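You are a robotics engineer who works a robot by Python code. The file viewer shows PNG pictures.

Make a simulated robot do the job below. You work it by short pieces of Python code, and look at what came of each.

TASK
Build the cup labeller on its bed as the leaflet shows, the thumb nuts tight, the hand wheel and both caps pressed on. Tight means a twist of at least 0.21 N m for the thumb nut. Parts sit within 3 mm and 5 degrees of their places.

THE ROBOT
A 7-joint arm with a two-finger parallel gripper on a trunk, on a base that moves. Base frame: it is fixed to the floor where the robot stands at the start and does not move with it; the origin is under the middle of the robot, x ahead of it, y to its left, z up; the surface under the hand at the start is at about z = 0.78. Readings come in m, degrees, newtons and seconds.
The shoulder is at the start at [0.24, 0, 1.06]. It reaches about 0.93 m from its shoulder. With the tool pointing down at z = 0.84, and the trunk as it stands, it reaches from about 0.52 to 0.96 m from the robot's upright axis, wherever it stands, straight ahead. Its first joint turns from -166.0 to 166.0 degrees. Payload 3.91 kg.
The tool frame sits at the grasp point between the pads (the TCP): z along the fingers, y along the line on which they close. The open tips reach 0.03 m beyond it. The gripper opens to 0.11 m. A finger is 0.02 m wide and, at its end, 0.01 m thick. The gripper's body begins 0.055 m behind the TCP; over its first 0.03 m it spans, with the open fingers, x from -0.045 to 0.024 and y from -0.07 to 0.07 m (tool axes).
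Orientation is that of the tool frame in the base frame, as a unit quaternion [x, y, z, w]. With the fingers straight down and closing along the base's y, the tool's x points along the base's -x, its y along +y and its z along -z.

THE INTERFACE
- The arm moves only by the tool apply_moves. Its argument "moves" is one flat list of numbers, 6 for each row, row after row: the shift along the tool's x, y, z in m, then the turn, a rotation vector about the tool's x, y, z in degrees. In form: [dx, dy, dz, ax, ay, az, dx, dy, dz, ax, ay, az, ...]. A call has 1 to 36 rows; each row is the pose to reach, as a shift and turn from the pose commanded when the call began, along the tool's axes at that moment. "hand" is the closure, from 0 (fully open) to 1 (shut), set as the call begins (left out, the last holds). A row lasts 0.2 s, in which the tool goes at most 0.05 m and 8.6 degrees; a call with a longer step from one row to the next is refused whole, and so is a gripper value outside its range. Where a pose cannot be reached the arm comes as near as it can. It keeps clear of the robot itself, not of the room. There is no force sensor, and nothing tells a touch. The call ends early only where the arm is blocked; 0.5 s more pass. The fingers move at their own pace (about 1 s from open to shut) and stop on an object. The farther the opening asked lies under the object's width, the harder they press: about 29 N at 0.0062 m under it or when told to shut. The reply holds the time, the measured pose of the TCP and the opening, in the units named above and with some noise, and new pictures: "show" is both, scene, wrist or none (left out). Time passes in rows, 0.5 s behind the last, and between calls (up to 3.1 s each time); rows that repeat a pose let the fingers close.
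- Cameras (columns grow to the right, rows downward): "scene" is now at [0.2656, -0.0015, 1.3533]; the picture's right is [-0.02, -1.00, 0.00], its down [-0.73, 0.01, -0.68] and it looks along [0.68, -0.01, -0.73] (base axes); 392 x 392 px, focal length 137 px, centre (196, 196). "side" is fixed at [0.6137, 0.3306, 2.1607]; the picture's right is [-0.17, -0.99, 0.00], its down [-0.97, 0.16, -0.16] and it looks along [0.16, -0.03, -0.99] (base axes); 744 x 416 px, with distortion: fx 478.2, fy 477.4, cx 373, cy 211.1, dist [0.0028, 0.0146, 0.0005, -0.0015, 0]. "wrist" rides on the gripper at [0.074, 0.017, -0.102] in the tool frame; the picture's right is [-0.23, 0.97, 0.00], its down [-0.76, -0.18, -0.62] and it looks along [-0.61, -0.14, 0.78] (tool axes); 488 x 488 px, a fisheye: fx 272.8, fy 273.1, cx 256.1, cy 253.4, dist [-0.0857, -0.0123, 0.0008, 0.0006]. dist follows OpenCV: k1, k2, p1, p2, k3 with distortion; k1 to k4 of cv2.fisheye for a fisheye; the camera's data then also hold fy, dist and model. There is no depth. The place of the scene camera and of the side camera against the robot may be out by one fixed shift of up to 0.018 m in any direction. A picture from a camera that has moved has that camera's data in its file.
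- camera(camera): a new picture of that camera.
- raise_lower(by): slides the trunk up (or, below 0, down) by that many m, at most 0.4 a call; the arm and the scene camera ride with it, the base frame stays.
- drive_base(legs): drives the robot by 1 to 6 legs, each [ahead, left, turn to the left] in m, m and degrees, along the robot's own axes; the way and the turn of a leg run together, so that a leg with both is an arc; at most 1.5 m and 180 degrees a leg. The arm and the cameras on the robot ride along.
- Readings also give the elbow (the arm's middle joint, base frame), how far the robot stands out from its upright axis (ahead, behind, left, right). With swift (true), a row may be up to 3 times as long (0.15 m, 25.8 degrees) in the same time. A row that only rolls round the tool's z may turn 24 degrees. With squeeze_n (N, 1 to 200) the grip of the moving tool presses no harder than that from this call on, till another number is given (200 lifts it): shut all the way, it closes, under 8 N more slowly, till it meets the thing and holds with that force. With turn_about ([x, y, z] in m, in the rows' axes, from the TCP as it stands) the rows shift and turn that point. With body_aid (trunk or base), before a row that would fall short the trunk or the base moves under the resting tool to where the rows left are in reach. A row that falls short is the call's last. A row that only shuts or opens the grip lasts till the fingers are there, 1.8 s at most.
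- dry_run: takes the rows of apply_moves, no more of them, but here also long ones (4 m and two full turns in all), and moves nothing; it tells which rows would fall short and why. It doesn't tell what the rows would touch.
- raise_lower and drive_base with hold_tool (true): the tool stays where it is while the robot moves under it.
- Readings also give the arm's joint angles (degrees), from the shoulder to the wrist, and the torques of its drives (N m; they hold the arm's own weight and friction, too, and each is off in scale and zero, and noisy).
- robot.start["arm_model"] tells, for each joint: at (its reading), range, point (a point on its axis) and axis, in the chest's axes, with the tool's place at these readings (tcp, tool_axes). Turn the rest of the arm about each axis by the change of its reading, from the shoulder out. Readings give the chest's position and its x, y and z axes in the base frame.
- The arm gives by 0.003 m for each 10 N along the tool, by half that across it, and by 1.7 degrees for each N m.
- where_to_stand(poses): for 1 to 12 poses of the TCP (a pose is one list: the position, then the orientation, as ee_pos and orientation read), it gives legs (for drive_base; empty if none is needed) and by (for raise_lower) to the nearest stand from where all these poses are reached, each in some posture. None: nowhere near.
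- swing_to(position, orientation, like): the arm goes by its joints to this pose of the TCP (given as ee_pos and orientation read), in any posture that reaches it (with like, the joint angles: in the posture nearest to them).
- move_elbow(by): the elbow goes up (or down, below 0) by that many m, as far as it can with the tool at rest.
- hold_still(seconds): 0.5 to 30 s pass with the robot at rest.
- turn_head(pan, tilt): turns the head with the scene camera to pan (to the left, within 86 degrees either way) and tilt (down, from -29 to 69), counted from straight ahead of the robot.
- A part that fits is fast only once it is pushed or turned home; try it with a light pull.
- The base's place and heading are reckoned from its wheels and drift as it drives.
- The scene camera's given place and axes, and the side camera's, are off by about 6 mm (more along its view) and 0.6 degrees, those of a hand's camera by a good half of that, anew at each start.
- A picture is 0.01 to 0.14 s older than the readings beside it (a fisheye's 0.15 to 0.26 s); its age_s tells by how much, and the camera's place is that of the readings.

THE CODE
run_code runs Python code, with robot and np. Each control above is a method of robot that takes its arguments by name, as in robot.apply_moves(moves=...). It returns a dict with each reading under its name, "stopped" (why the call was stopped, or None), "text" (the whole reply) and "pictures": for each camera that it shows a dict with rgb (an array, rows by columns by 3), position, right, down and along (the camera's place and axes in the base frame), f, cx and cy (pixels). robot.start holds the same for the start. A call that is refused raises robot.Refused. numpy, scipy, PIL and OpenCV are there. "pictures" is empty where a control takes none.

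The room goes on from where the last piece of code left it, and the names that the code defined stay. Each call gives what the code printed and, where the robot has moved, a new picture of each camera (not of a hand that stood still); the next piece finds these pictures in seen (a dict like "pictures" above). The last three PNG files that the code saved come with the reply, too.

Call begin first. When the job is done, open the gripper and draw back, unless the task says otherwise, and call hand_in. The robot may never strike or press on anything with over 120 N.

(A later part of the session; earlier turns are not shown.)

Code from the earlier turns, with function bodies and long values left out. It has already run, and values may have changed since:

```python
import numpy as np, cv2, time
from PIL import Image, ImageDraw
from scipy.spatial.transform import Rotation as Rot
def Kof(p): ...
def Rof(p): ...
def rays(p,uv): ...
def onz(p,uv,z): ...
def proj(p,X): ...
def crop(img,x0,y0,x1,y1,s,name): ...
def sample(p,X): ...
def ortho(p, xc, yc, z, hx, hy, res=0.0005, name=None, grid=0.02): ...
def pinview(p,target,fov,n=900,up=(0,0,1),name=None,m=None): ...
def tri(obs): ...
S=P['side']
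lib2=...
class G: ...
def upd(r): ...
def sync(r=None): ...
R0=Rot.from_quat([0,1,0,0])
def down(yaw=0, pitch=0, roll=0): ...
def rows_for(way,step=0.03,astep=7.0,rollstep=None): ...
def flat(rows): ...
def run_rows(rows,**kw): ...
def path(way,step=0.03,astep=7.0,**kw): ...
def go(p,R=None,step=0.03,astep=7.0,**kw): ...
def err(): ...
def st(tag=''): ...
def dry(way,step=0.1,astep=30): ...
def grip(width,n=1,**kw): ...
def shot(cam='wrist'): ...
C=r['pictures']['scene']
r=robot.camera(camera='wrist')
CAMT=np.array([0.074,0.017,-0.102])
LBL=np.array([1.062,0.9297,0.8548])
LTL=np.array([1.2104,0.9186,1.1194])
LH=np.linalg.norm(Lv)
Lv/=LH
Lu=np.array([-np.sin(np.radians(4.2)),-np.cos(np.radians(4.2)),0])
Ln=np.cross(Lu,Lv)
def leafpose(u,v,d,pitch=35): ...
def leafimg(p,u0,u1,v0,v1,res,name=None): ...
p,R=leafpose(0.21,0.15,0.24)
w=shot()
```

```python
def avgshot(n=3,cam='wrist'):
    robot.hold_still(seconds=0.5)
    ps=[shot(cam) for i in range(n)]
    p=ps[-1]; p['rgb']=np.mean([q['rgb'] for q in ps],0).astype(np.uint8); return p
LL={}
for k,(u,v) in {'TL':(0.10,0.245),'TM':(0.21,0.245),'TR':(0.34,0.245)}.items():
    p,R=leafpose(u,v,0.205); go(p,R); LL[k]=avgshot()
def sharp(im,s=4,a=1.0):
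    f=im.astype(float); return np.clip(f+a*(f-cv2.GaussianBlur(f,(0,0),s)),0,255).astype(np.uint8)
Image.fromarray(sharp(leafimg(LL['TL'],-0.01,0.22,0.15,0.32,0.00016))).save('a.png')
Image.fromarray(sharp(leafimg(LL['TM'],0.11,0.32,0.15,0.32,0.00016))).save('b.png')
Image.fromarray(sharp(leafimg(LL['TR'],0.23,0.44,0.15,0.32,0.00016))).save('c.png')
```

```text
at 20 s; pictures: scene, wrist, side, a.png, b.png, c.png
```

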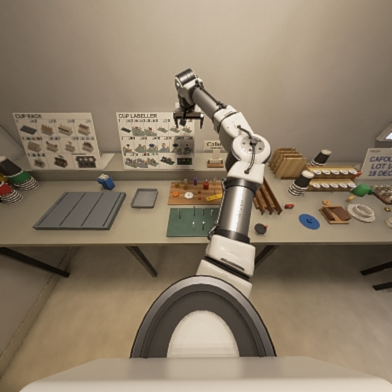

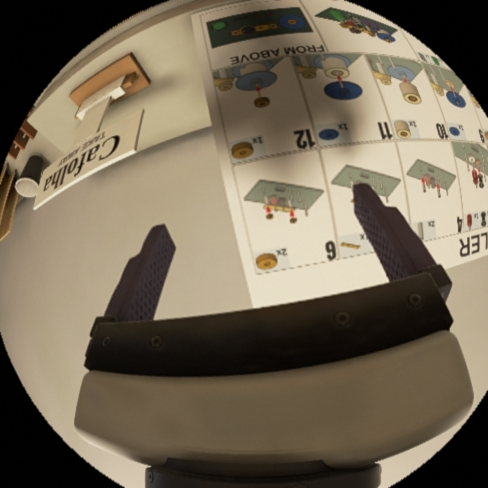

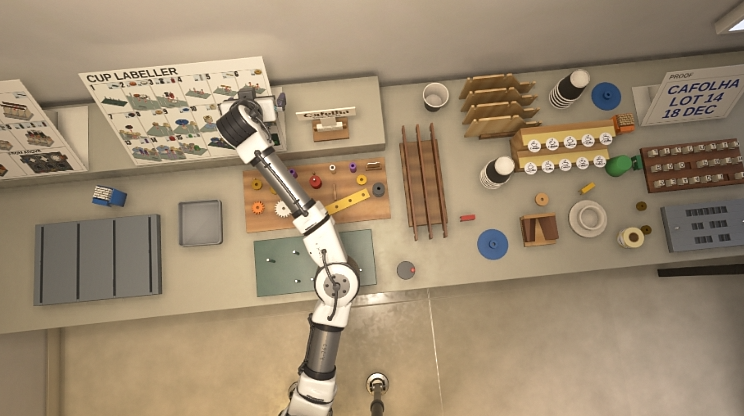

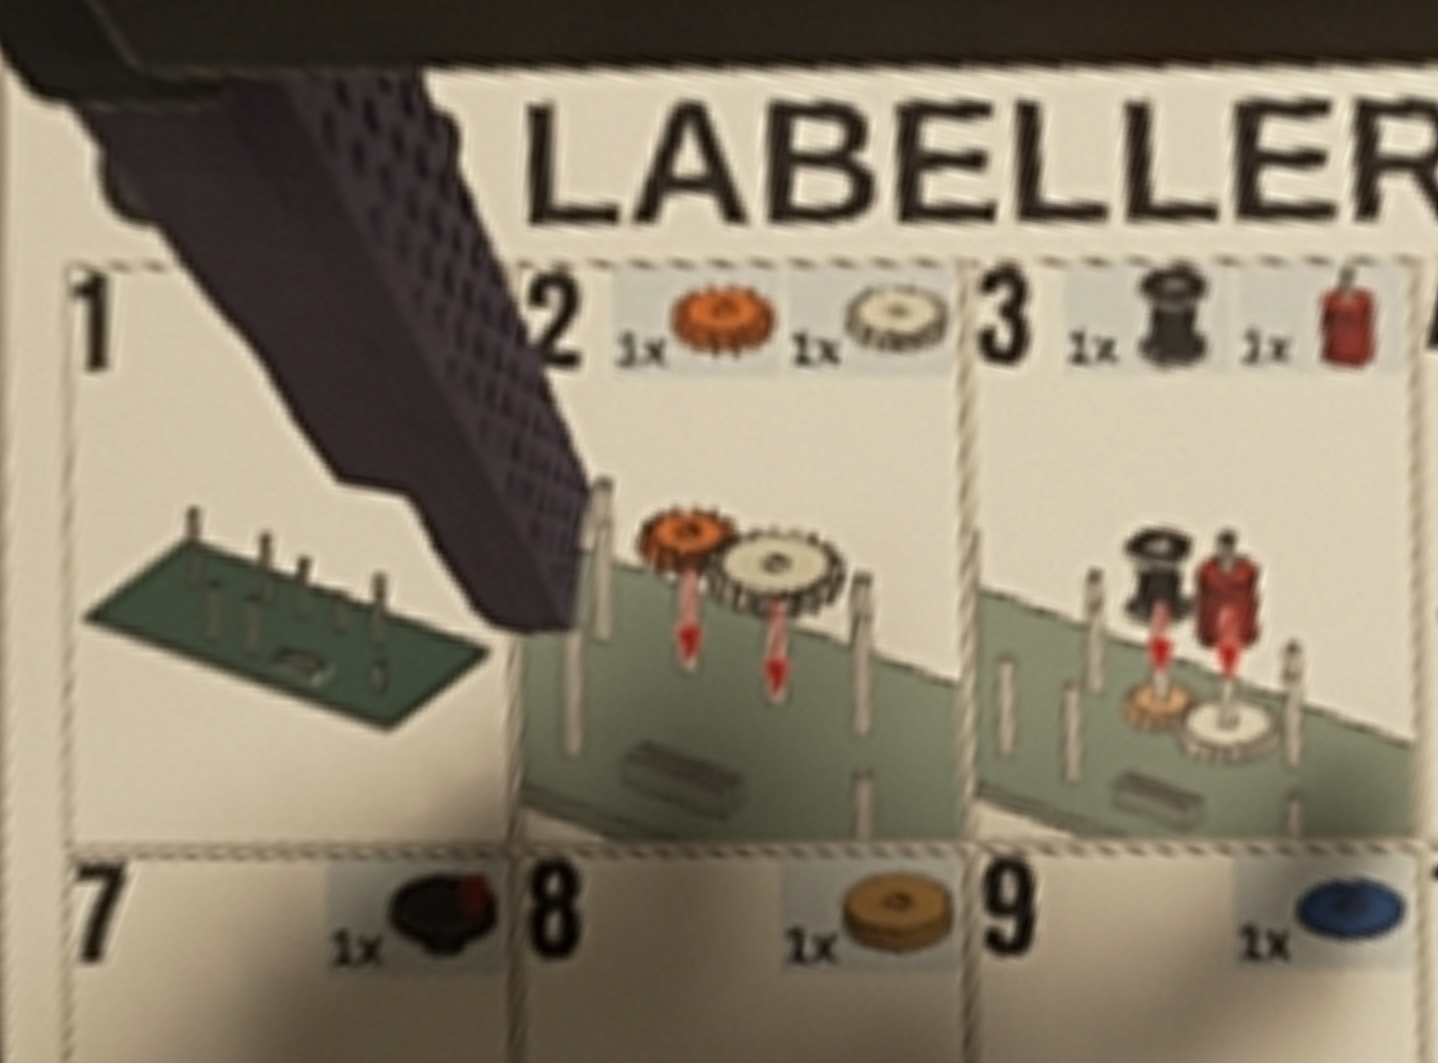

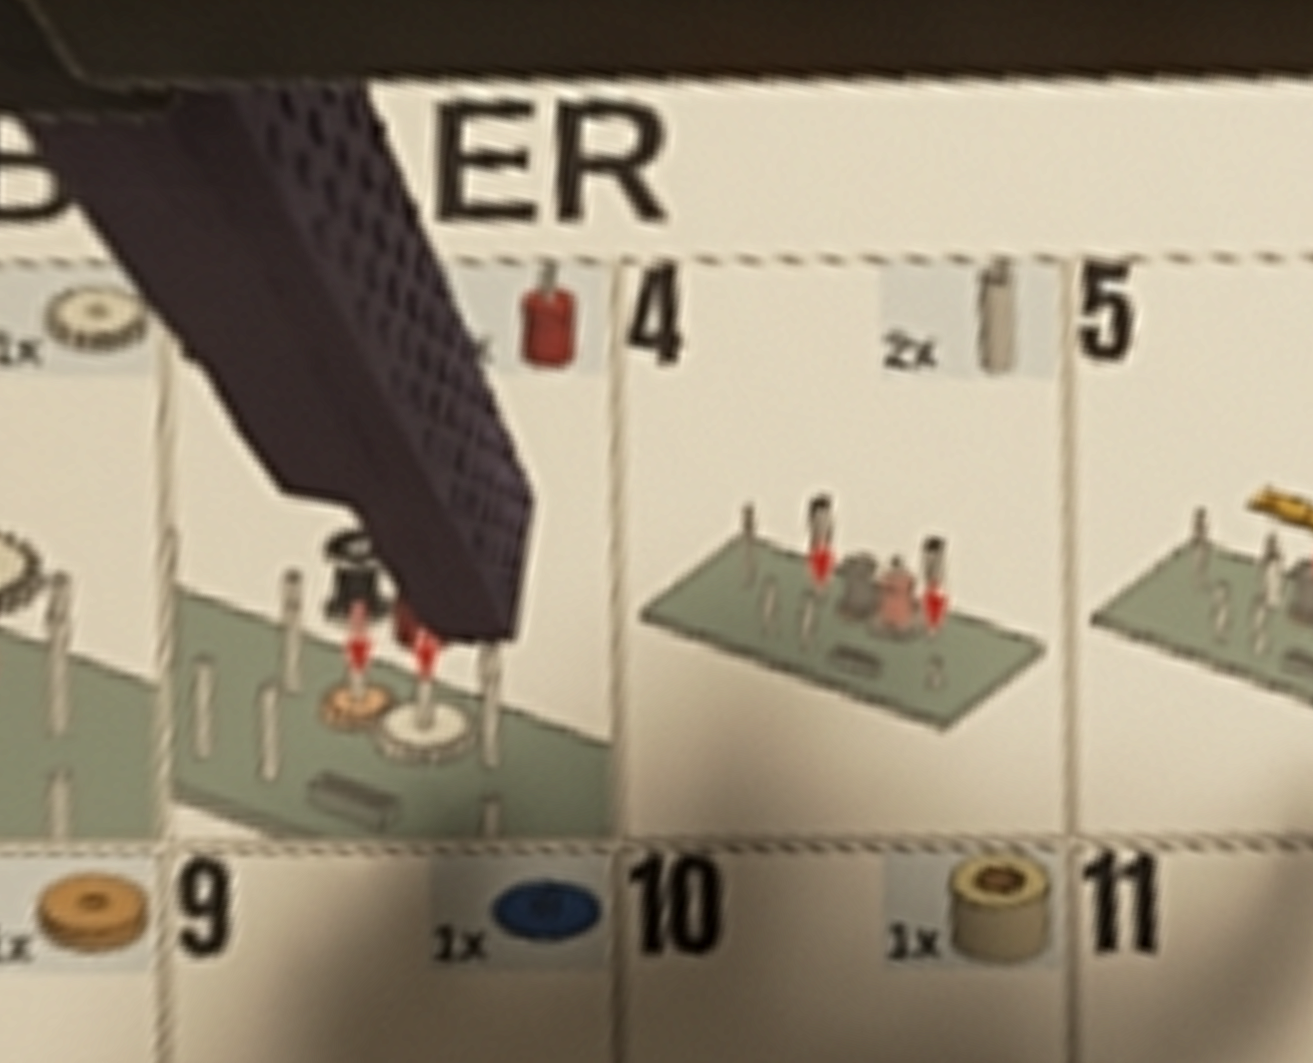

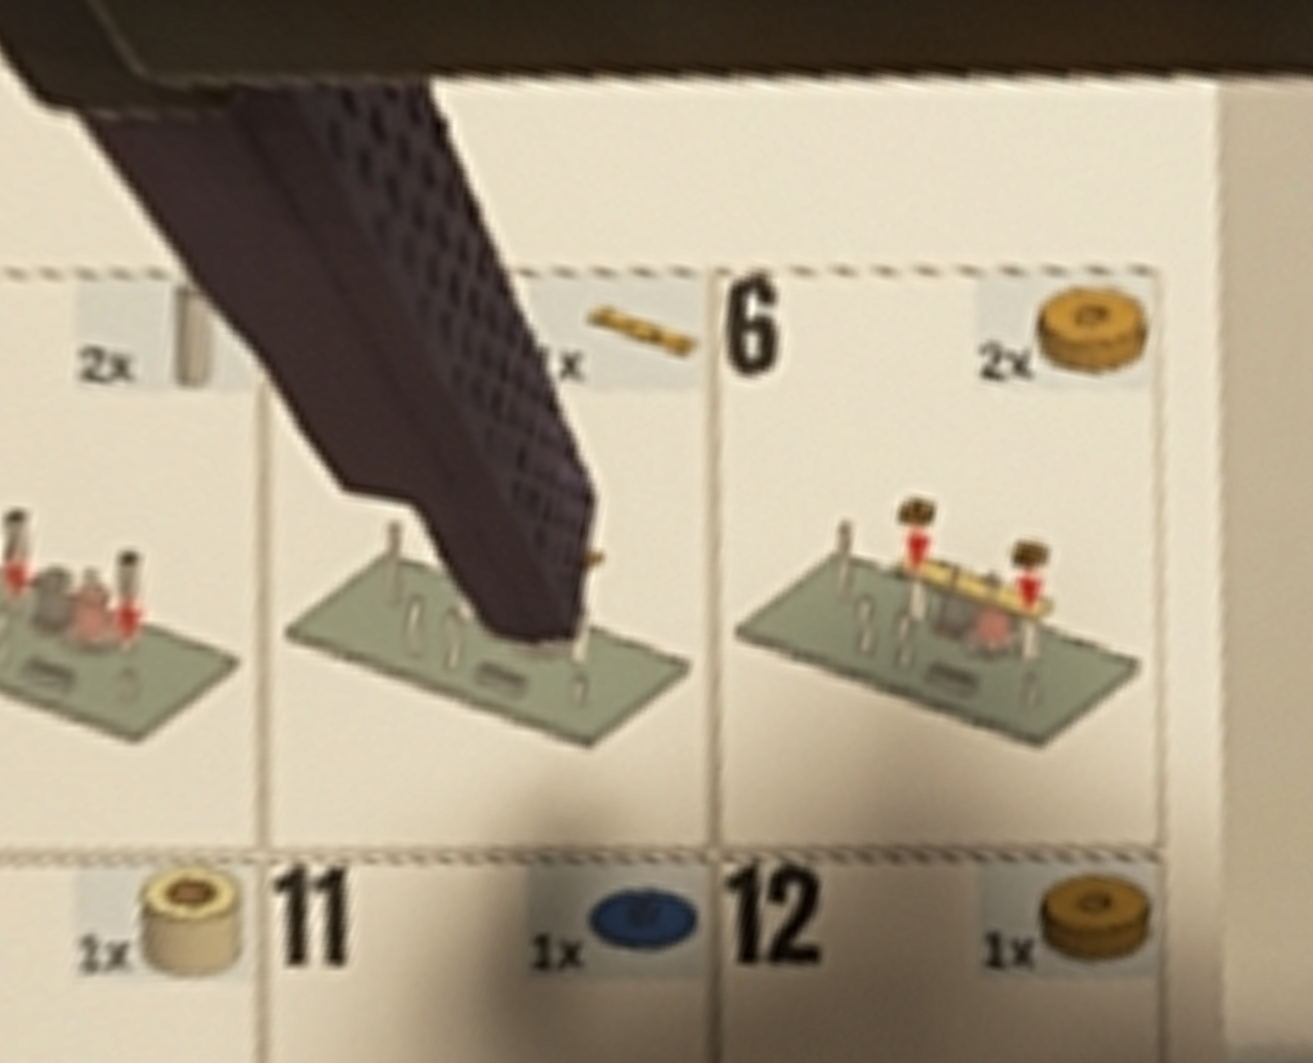

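```python
for k,(u,v) in {'BR':(0.31,0.10),'BM':(0.16,0.10),'BL':(0.05,0.10)}.items():
    p,R=leafpose(u,v,0.205); go(p,R); LL[k]=avgshot()
def gam(im,g=0.7): return (255*(im/255.)**g).astype(np.uint8)
Image.fromarray(gam(sharp(leafimg(LL['BL'],-0.01,0.15,-0.005,0.16,0.00014)))).save('a.png')
Image.fromarray(gam(sharp(leafimg(LL['BM'],0.135,0.29,-0.005,0.16,0.00014)))).save('b.png')
Image.fromarray(gam(sharp(leafimg(LL['BR'],0.21,0.44,-0.005,0.16,0.00014)))).save('c.png')
```

```text
at 26 s; pictures: scene, wrist, side, a.png, b.png, c.png
```

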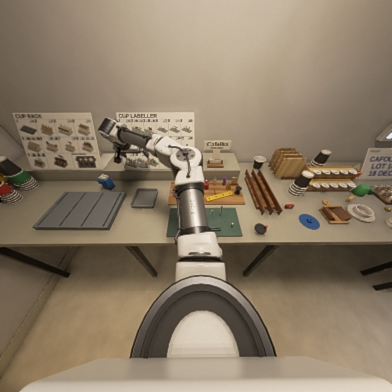

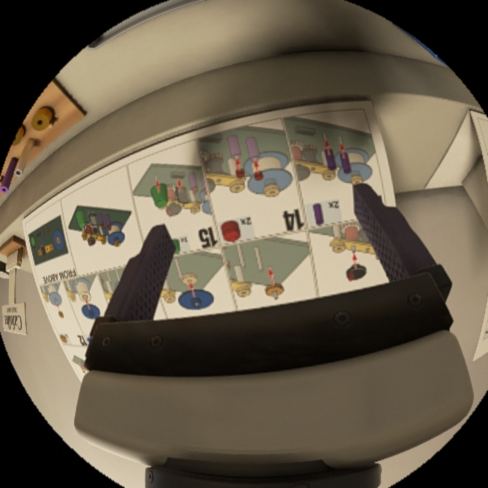

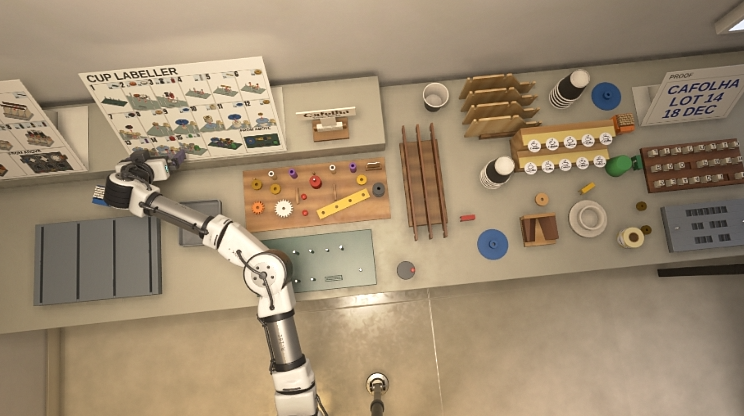

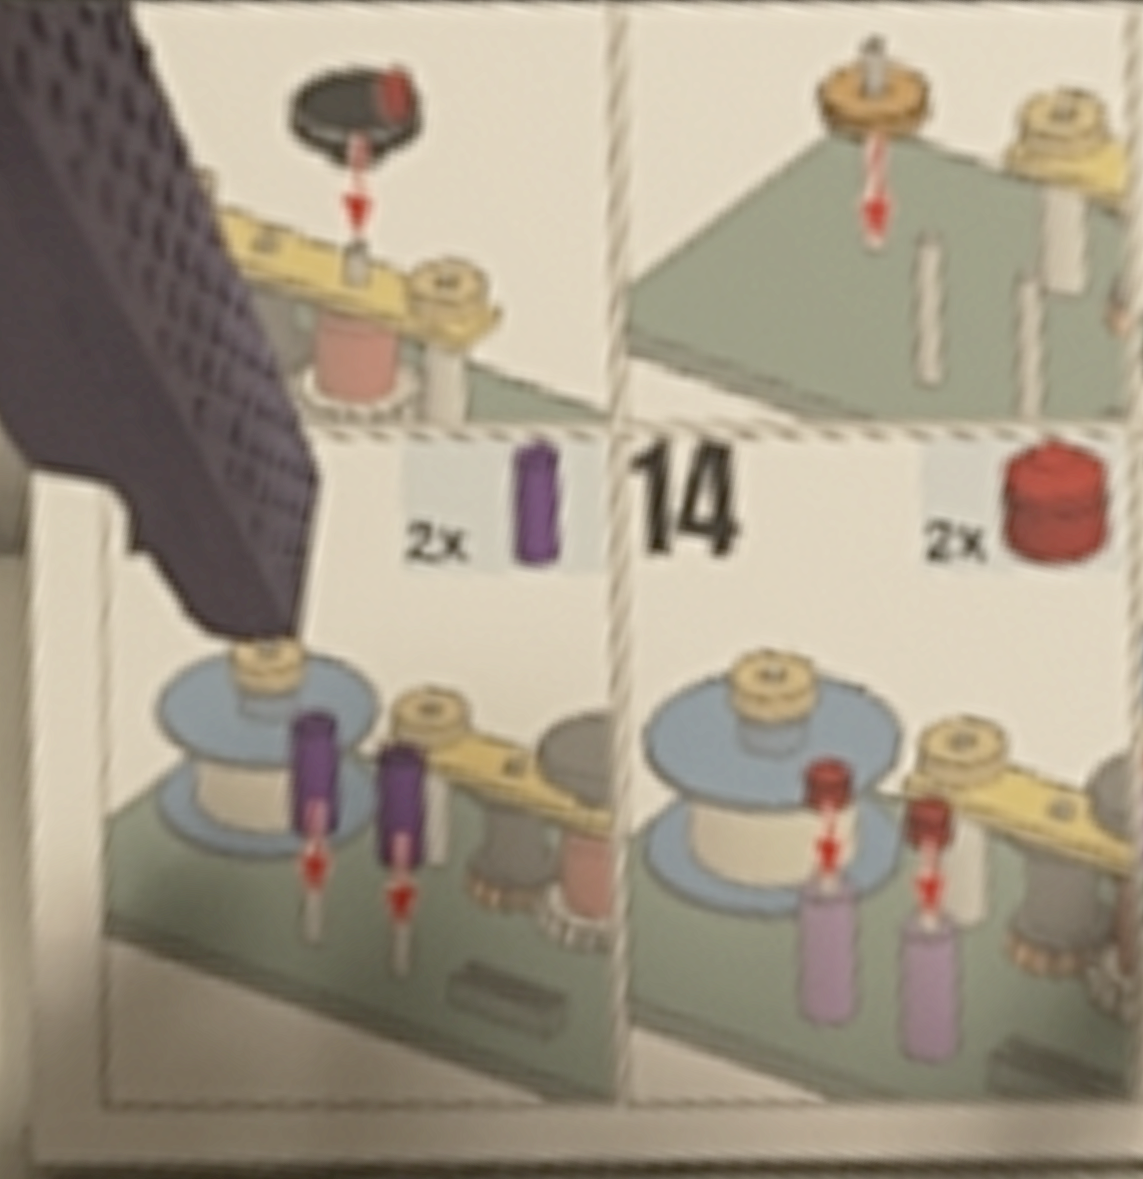

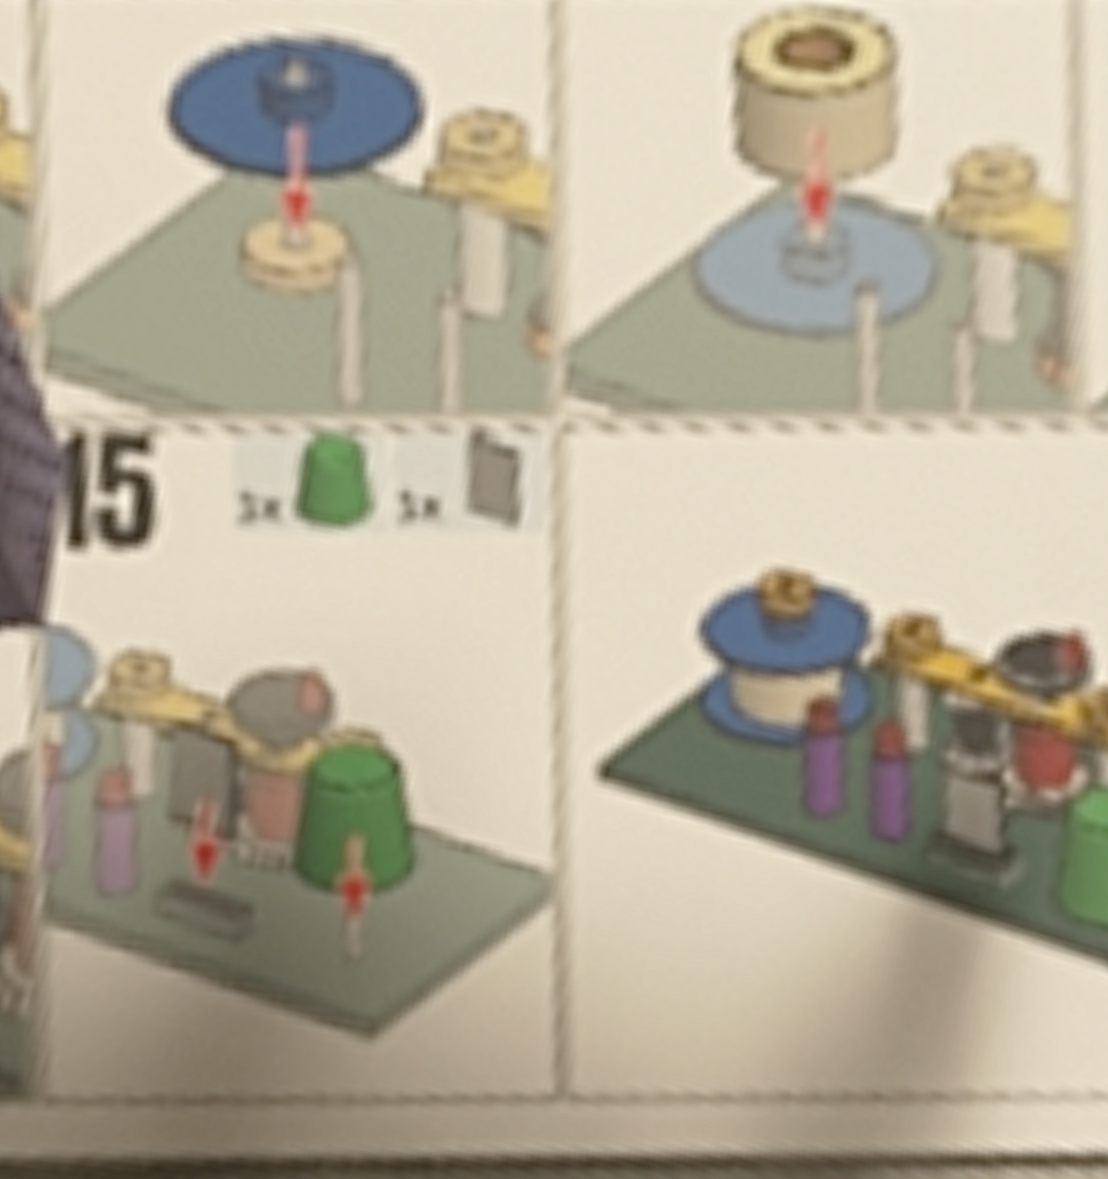

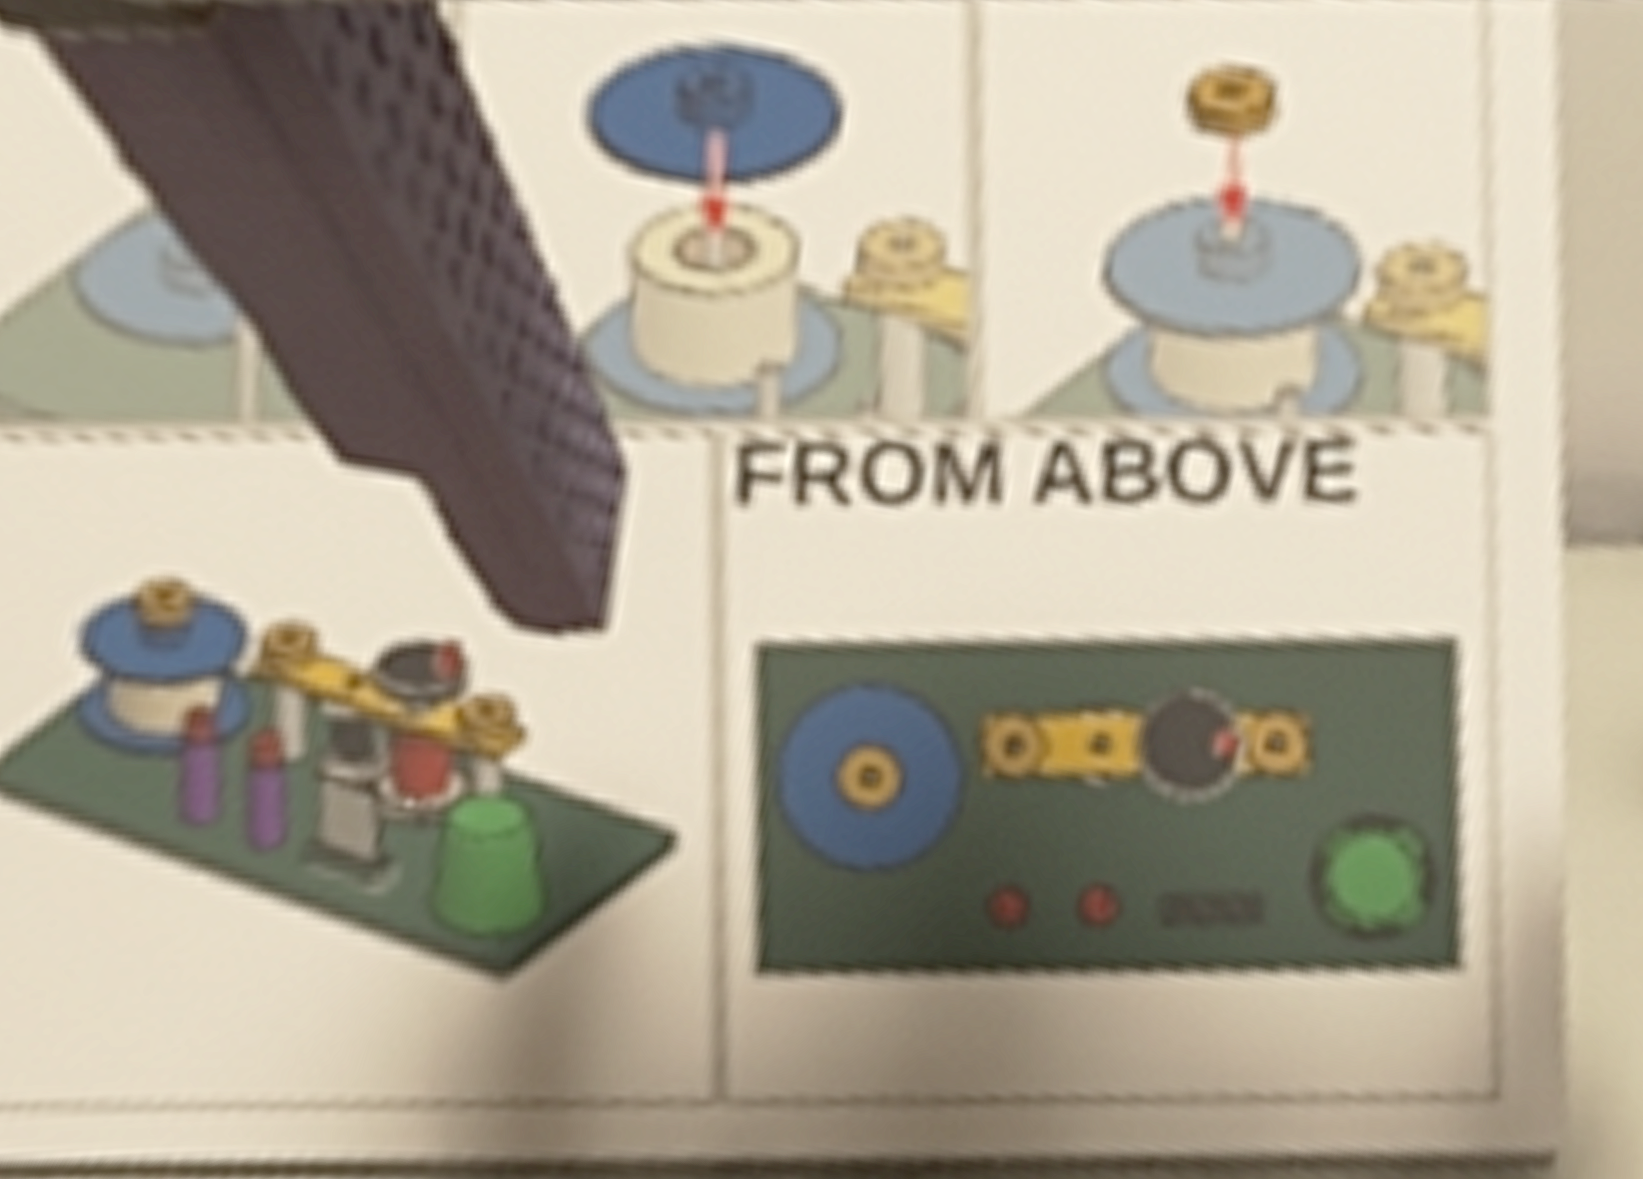

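```python
go([0.70,0.55,1.03],down(-4.2)); st()
r=robot.drive_base(legs=[[0.04,-0.07,0]]); sync(); print(r['text'])
go([0.70,0.48,0.97],down(-4.2)); st()
w=avgshot()
ortho(w,0.73,0.47,0.785,0.13,0.22,res=0.0003,name='a.png')
```

```text
p [0.6678 0.5116 1.0083] err mm [-32.2 -38.4 -21.7] deg [ 0.1  -0.35 -0.04] w 0.1099 q [ 67.9 101.7 -69.8 126.8 111.4 -98.3  62.8]
t: 30.9
ee_pos: [0.704, 0.4393, 1.0063]
orientation: [0.036, 0.999, 0.001, 0.002]
width: 0.1099
joint angles: [67.8, 101.7, -69.9, 126.7, 111.5, -98.4, 62.9]
joint torques: [0.49, 12.34, 7.75, -2.44, -0.03, -0.07, -0.04]
elbow: [0.4897, 0.153, 1.1451]
trunk travel left (down, up): [-0.576, 0.106]
robot x, y, heading: [0.1119, 0.4895, -3.9]
stands out: [0.644, 0.34, 0.34, 0.377]
chest position: [0.2512, 0.4831, 1.0608]
chest axes: [[0.9977, -0.0685, -0.0002], [0.0685, 0.9977, 0.0003], [0.0002, -0.0003, 1.0]]
head pan, tilt: [-0.1, 47.0]
 p [0.702  0.4811 0.9722] err mm [2.  1.1 2.2] deg [-0.01 -0.23  0.07] w 0.1099 q [ 62.1 100.8 -74.7 129.9 108.  -94.5  70.3]
at 33 s; pictures: scene, wrist, side, a.png
```

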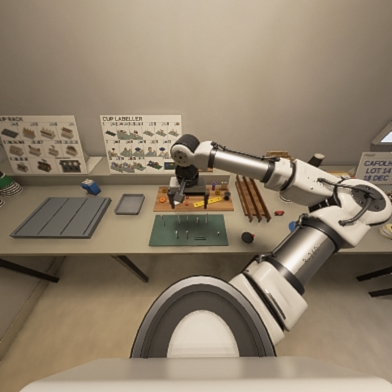

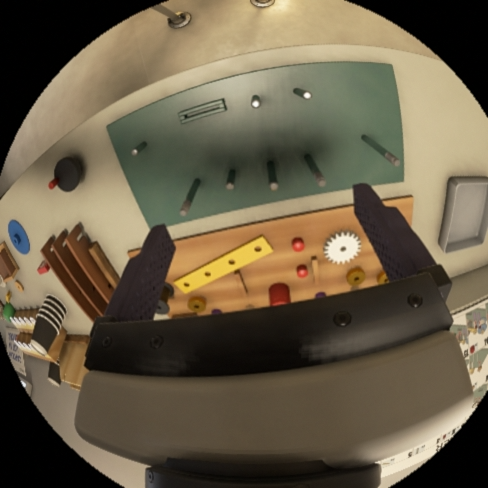

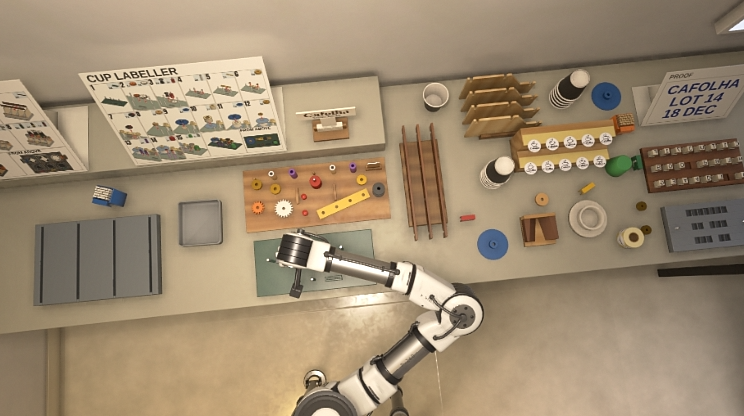

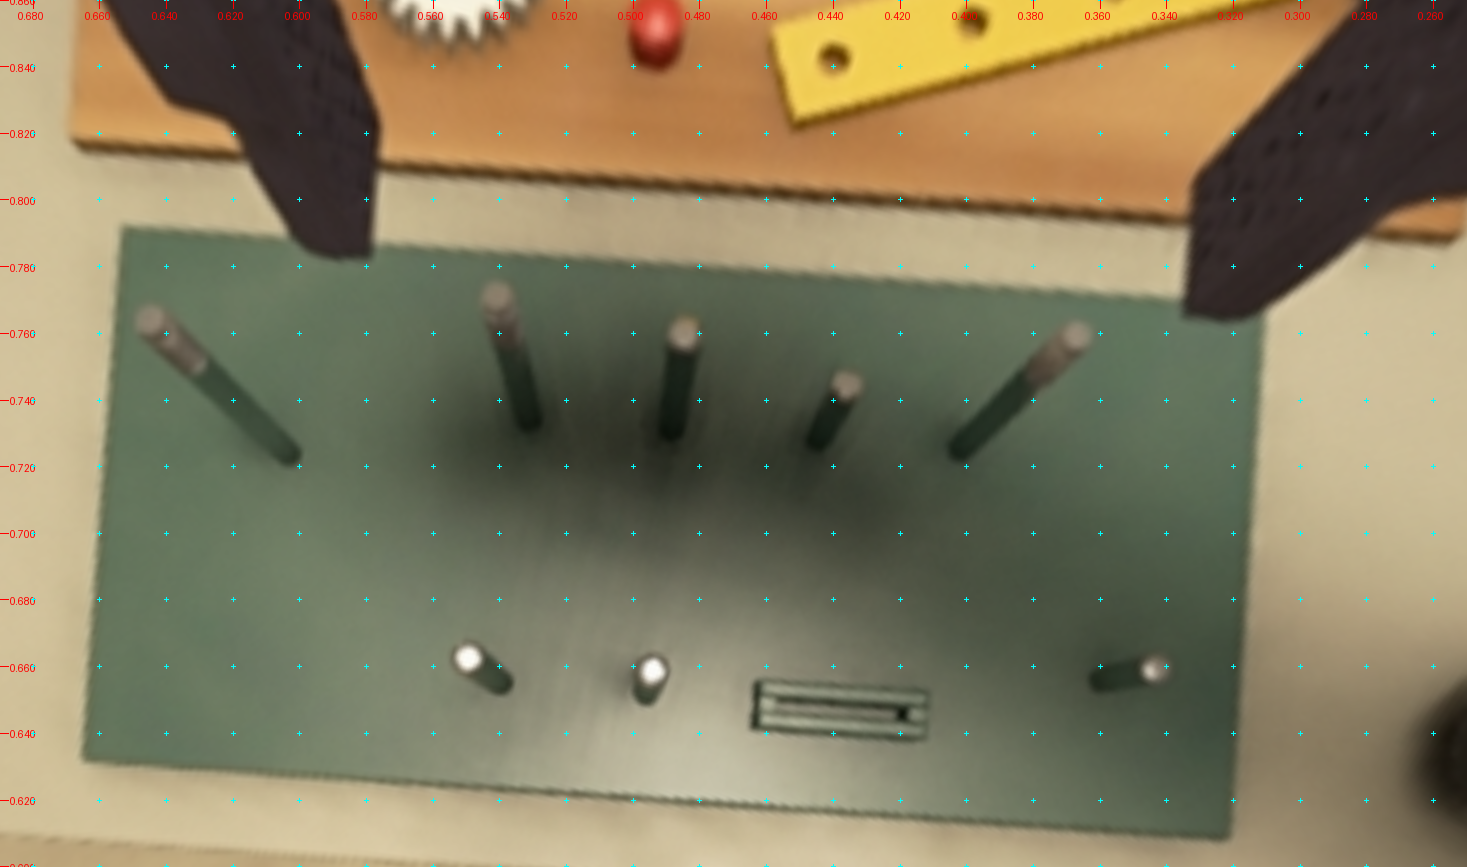

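```python
print(G.r['text'])
for k in LL: print(k, LL[k]['ee'], LL[k]['position'])
print([leafpose(*a,0.205)[0] for a in [(0.31,0.10),(0.16,0.10),(0.05,0.10)]])
for i in range(3):
    upd(robot.hold_still(seconds=0.5)); st('hold')
for i in range(3):
    upd(robot.apply_moves(moves=[0]*6)); st('zero')
sync()
for d in ([0.05,0,0],[0,0.05,0],[0,0,0.05],[-0.05,-0.05,-0.05],[0.001,0,0],[0,0.001,0],[0,0,0.001]):
    go(G.cp+d); st('go'); upd(robot.hold_still(seconds=0.5)); st('  hold')
```

```text
t: 32.3
ee_pos: [0.702, 0.4811, 0.9722]
orientation: [0.036, 0.999, 0.0, 0.002]
width: 0.1099
joint angles: [62.1, 100.8, -74.7, 129.9, 108.0, -94.5, 70.3]
joint torques: [0.32, 11.43, 7.64, -2.79, 0.07, 0.0, -0.1]
elbow: [0.5251, 0.1691, 1.1349]
joints allow a turn about the tool's z of: [110.0, -240.0]
trunk travel left (down, up): [-0.576, 0.106]
robot x, y, heading: [0.1121, 0.4892, -3.9]
stands out: [0.635, 0.34, 0.34, 0.358]
chest position: [0.2512, 0.483, 1.0609]
chest axes: [[0.9976, -0.0685, 0.0], [0.0685, 0.9976, 0.0001], [0.0, 0.0, 1.0]]
head pan, tilt: [-0.1, 47.0]
TL [1.0828 0.7732 1.1061] [0.9675 0.7977 1.1479]
TM [1.0742 0.6622 1.1032] [0.9588 0.6872 1.1463]
TR [1.066  0.5316 1.1049] [0.9488 0.5577 1.1468]
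BR [0.9976 0.5651 0.9782] [0.8803 0.5907 1.0188]
BM [1.0072 0.7184 0.9778] [0.8907 0.7435 1.0198]
BL [1.016  0.8255 0.9776] [0.8986 0.8523 1.0181]
[array([1.0275, 0.6043, 1.0013]), array([1.0385, 0.7539, 1.0013]), array([1.0466, 0.8636, 1.0013])]
hold p [0.702  0.4809 0.9721] err mm [2.  0.9 2.1] deg [ 0.11 -0.23  0.19] w 0.1099 q [ 62.1 100.8 -74.7 129.9 107.9 -94.4  70.2]
hold p [0.702  0.4809 0.9721] err mm [2.  0.9 2.1] deg [ 0.11 -0.23  0.19] w 0.1099 q [ 62.1 100.8 -74.7 129.9 107.9 -94.4  70.2]
hold p [0.702  0.4809 0.9721] err mm [2.  0.9 2.1] deg [ 0.11 -0.23  0.19] w 0.1099 q [ 62.1 100.8 -74.7 129.9 107.9 -94.4  70.2]
zero p [0.702  0.4809 0.9721] err mm [2.  0.9 2.1] deg [-0.01 -0.23  0.19] w 0.1099 q [ 62.1 100.8 -74.7 129.9 107.9 -94.4  70.2]
zero p [0.702  0.4809 0.9721] err mm [2.  0.9 2.1] deg [-0.01 -0.23  0.19] w 0.1099 q [ 62.1 100.8 -74.7 129.9 107.9 -94.4  70.2]
zero p [0.702  0.4809 0.9721] err mm [2.  0.9 2.1] deg [ 0.11 -0.23  0.19] w 0.1099 q [ 62.1 100.8 -74.7 129.9 107.9 -94.4  70.2]
go p [0.7533 0.4811 0.9707] err mm [ 1.3  0.2 -1.4] deg [ 0.02  0.46 -0.11] w 0.1099 q [ 57.2 100.9 -77.8 120.7 105.8 -94.7  65.5]
  hold p [0.753  0.481  0.9707] err mm [ 1.   0.1 -1.4] deg [-0.11  0.23 -0.23] w 0.1099 q [ 57.3 100.9 -77.8 120.8 105.7 -94.6  65.6]
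go p [0.7509 0.5315 0.9696] err mm [-1.1  0.6 -2.5] deg [-0.22  0.24 -0.23] w 0.1099 q [ 50.2 102.3 -78.8 120.4 106.3 -93.3  72.2]
  hold p [0.7509 0.5313 0.9698] err mm [-1.1  0.4 -2.3] deg [-0.11  0.23 -0.23] w 0.1099 q [ 50.3 102.2 -78.7 120.4 106.3 -93.2  72.1]
go p [0.7506 0.53   1.0211] err mm [-1.4 -0.9 -1. ] deg [ 0.    0.11 -0.23] w 0.1099 q [ 50.1 105.6 -73.3 117.2 111.6 -97.   71. ]
  hold p [0.7506 0.5302 1.0209] err mm [-1.4 -0.7 -1.2] deg [-0.11  0.23 -0.23] w 0.1099 q [ 50.1 105.6 -73.4 117.2 111.6 -97.   71. ]
go p [0.7008 0.4816 0.9719] err mm [-1.2  0.7 -0.2] deg [-0.11  0.12 -0.11] w 0.1099 q [ 62.1  99.9 -74.5 130.  107.6 -95.1  70.3]
  hold p [0.701  0.4815 0.9721] err mm [-1.   0.6  0. ] deg [-0.11  0.23 -0.11] w 0.1099 q [ 62.  100.  -74.5 129.9 107.7 -95.2  70.3]
go p [0.701  0.4815 0.9722] err mm [-2.   0.6  0.1] deg [-0.11  0.23 -0.11] w 0.1099 q [ 62.  100.  -74.5 129.9 107.7 -95.2  70.3]
  hold p [0.701  0.4815 0.9722] err mm [-2.   0.6  0.1] deg [-0.11  0.23 -0.11] w 0.1099 q [ 62.  100.  -74.5 129.9 107.7 -95.2  70.3]
go p [0.701  0.4816 0.9722] err mm [-2.  -0.3  0.1] deg [-0.11  0.23 -0.11] w 0.1099 q [ 62.  100.  -74.5 129.9 107.7 -95.2  70.3]
  hold p [0.701  0.4816 0.9722] err mm [-2.  -0.3  0.1] deg [-0.11  0.23 -0.11] w 0.1099 q [ 62.  100.  -74.5 129.9 107.7 -95.2  70.3]
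go p [0.7006 0.4811 0.9723] err mm [-2.4 -0.8 -0.8] deg [-0.11  0.23 -0.11] w 0.1099 q [ 62.1 100.5 -74.8 129.9 107.8 -94.6  70.2]
  hold p [0.7009 0.4811 0.9724] err mm [-2.1 -0.8 -0.7] deg [-0.11  0.23 -0.11] w 0.1099 q [ 62.1 100.5 -74.8 129.8 107.9 -94.7  70.2]
at 44 s; pictures: scene, wrist, side
```

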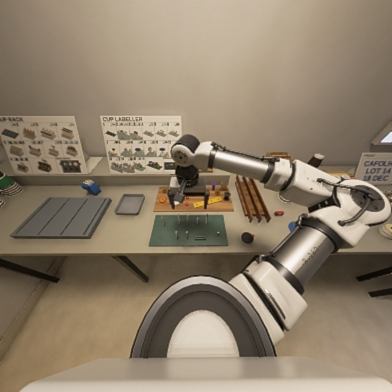

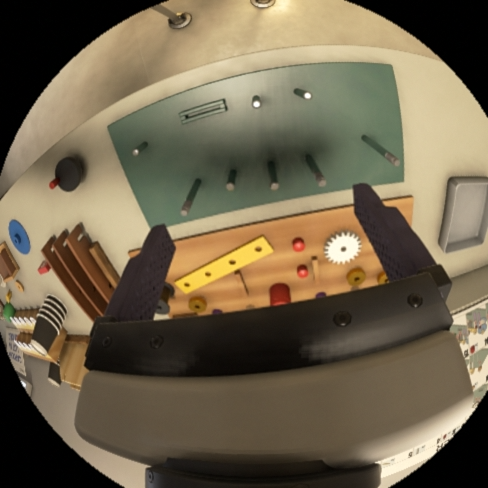

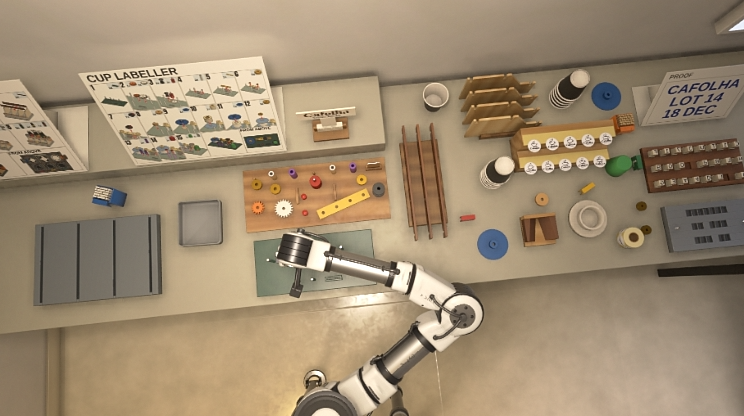

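```python
lib3 = r'''
BASEKEYS=None
def extra(r):
    known=('t:','ee_pos','orientation','width','joint angles','joint torques','elbow','joints allow','trunk travel','robot x','stands out','chest','head pan')
    return [l for l in r['text'].split('\n') if not l.startswith(known)]
def run_rows(rows,tol=0.012,**kw):
    r=None
    while rows:
        ch=[]
        for x in rows[:36]:
            if ch and (G.cR.inv()*x[1]).magnitude()>np.radians(170): break
            ch.append(x)
        rows=rows[len(ch):]
        r=robot.apply_moves(moves=flat(ch),**kw); upd(r)
        G.cp,G.cR=ch[-1][0].copy(),ch[-1][1]
        ex=extra(r)
        if ex: print('NOTE',ex)
        if r['stopped'] or np.linalg.norm(G.p-G.cp)>tol or (G.R*G.cR.inv()).magnitude()>np.radians(5):
            print('STOPPED/SHORT:',r['stopped'],'at',G.p,'cmd',G.cp); G.cp=G.p.copy(); G.cR=G.R
            raise RuntimeError('stopped')
    return r
def settle(t=0.5): return upd(robot.hold_still(seconds=t))
def avgshot(n=2,cam='wrist'):
    settle()
    ps=[shot(cam) for i in range(n)]
    p=ps[-1]; p['rgb']=np.round(np.mean([q['rgb'] for q in ps],0)).astype(np.uint8); p['q']=G.q.copy(); p['base']=list(G.r['robot x, y, heading']); return p
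def sharp(im,s=4,a=1.0):
    f=np.asarray(im).astype(float); return np.clip(f+a*(f-cv2.GaussianBlur(f,(0,0),s)),0,255).astype(np.uint8)
def gam(im,g=0.7): return (255*(np.asarray(im)/255.)**g).astype(np.uint8)
def sheet(ims,cols,name):
    ims=[np.asarray(i) for i in ims]; h=max(i.shape[0] for i in ims); w=max(i.shape[1] for i in ims); rows=(len(ims)+cols-1)//cols
    o=np.zeros((rows*h,cols*w,3),np.uint8)
    for k,i in enumerate(ims): o[k//cols*h:k//cols*h+i.shape[0],k%cols*w:k%cols*w+i.shape[1]]=i
    Image.fromarray(o).save(name)
'''
open('lib3.py','w').write(lib3); exec(lib3)
sync()
V=[]
poses=[(0.72,0.58,0.93,-4,0,0),(0.72,0.48,0.93,-4,0,0),(0.72,0.38,0.93,-4,0,0),
(0.85,0.30,0.92,-4,0,0),(0.85,0.44,0.92,-4,0,0),(0.85,0.58,0.92,-4,0,0),
(0.95,0.58,0.93,-4,0,0),(0.95,0.44,0.93,-4,0,0),(0.94,0.30,0.93,-4,0,0)]
for x,y,z,a,b,c in poses:
    go([x,y,z],down(a,b,c)); V.append(avgshot()); st()
sheet([np.rot90(v['rgb'],2) for v in V],3,'a.png')
```

```text
p [0.7217 0.5795 0.931 ] err mm [ 1.7 -0.5  1. ] deg [ 0.    0.   -0.13] w 0.1099 q [ 44.3 100.5 -82.9 125.6 102.7 -89.5  82.1]
 p [0.7218 0.4808 0.9309] err mm [1.8 0.8 0.9] deg [ 0.    0.   -0.13] w 0.1099 q [ 60.4  98.8 -81.4 128.1 102.2 -91.2  68.7]
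 p [0.7213 0.38   0.9306] err mm [1.3 0.  0.6] deg [-0.   -0.11 -0.13] w 0.1099 q [ 74.3  96.2 -80.7 125.9 100.5 -93.9  52.7]
 p [0.8519 0.299  0.9185] err mm [ 1.9 -1.  -1.5] deg [-0.11  0.   -0.24] w 0.1099 q [ 63.7  95.8 -85.7  95.8  96.2 -93.7  32.8]
 p [0.8498 0.4399 0.9192] err mm [-0.2 -0.1 -0.8] deg [-0.11  0.   -0.24] w 0.1099 q [ 51.8  95.9 -85.5 102.8  96.8 -93.   51.7]
 p [0.8507 0.5821 0.9202] err mm [0.7 2.1 0.2] deg [-0.11  0.   -0.24] w 0.1099 q [ 34.8  97.3 -86.8 100.4  97.8 -91.8  66.2]
 p [0.9509 0.5792 0.9306] err mm [ 0.9 -0.8  0.6] deg [ 0.    0.11 -0.13] w 0.1099 q [ 24.3  96.8 -87.5  75.4  96.  -94.2  51.7]
 p [0.9531 0.4399 0.9287] err mm [ 3.1 -0.1 -1.3] deg [ 0.    0.11 -0.13] w 0.1099 q [ 38.2  96.6 -87.3  77.   95.9 -94.1  39.3]
 p [0.9407 0.2999 0.9298] err mm [ 0.7 -0.1 -0.2] deg [ 0.    0.11 -0.13] w 0.1099 q [ 49.5  95.4 -86.4  73.4  94.1 -95.   24.4]
at 61 s; pictures: scene, wrist, side, a.png
```

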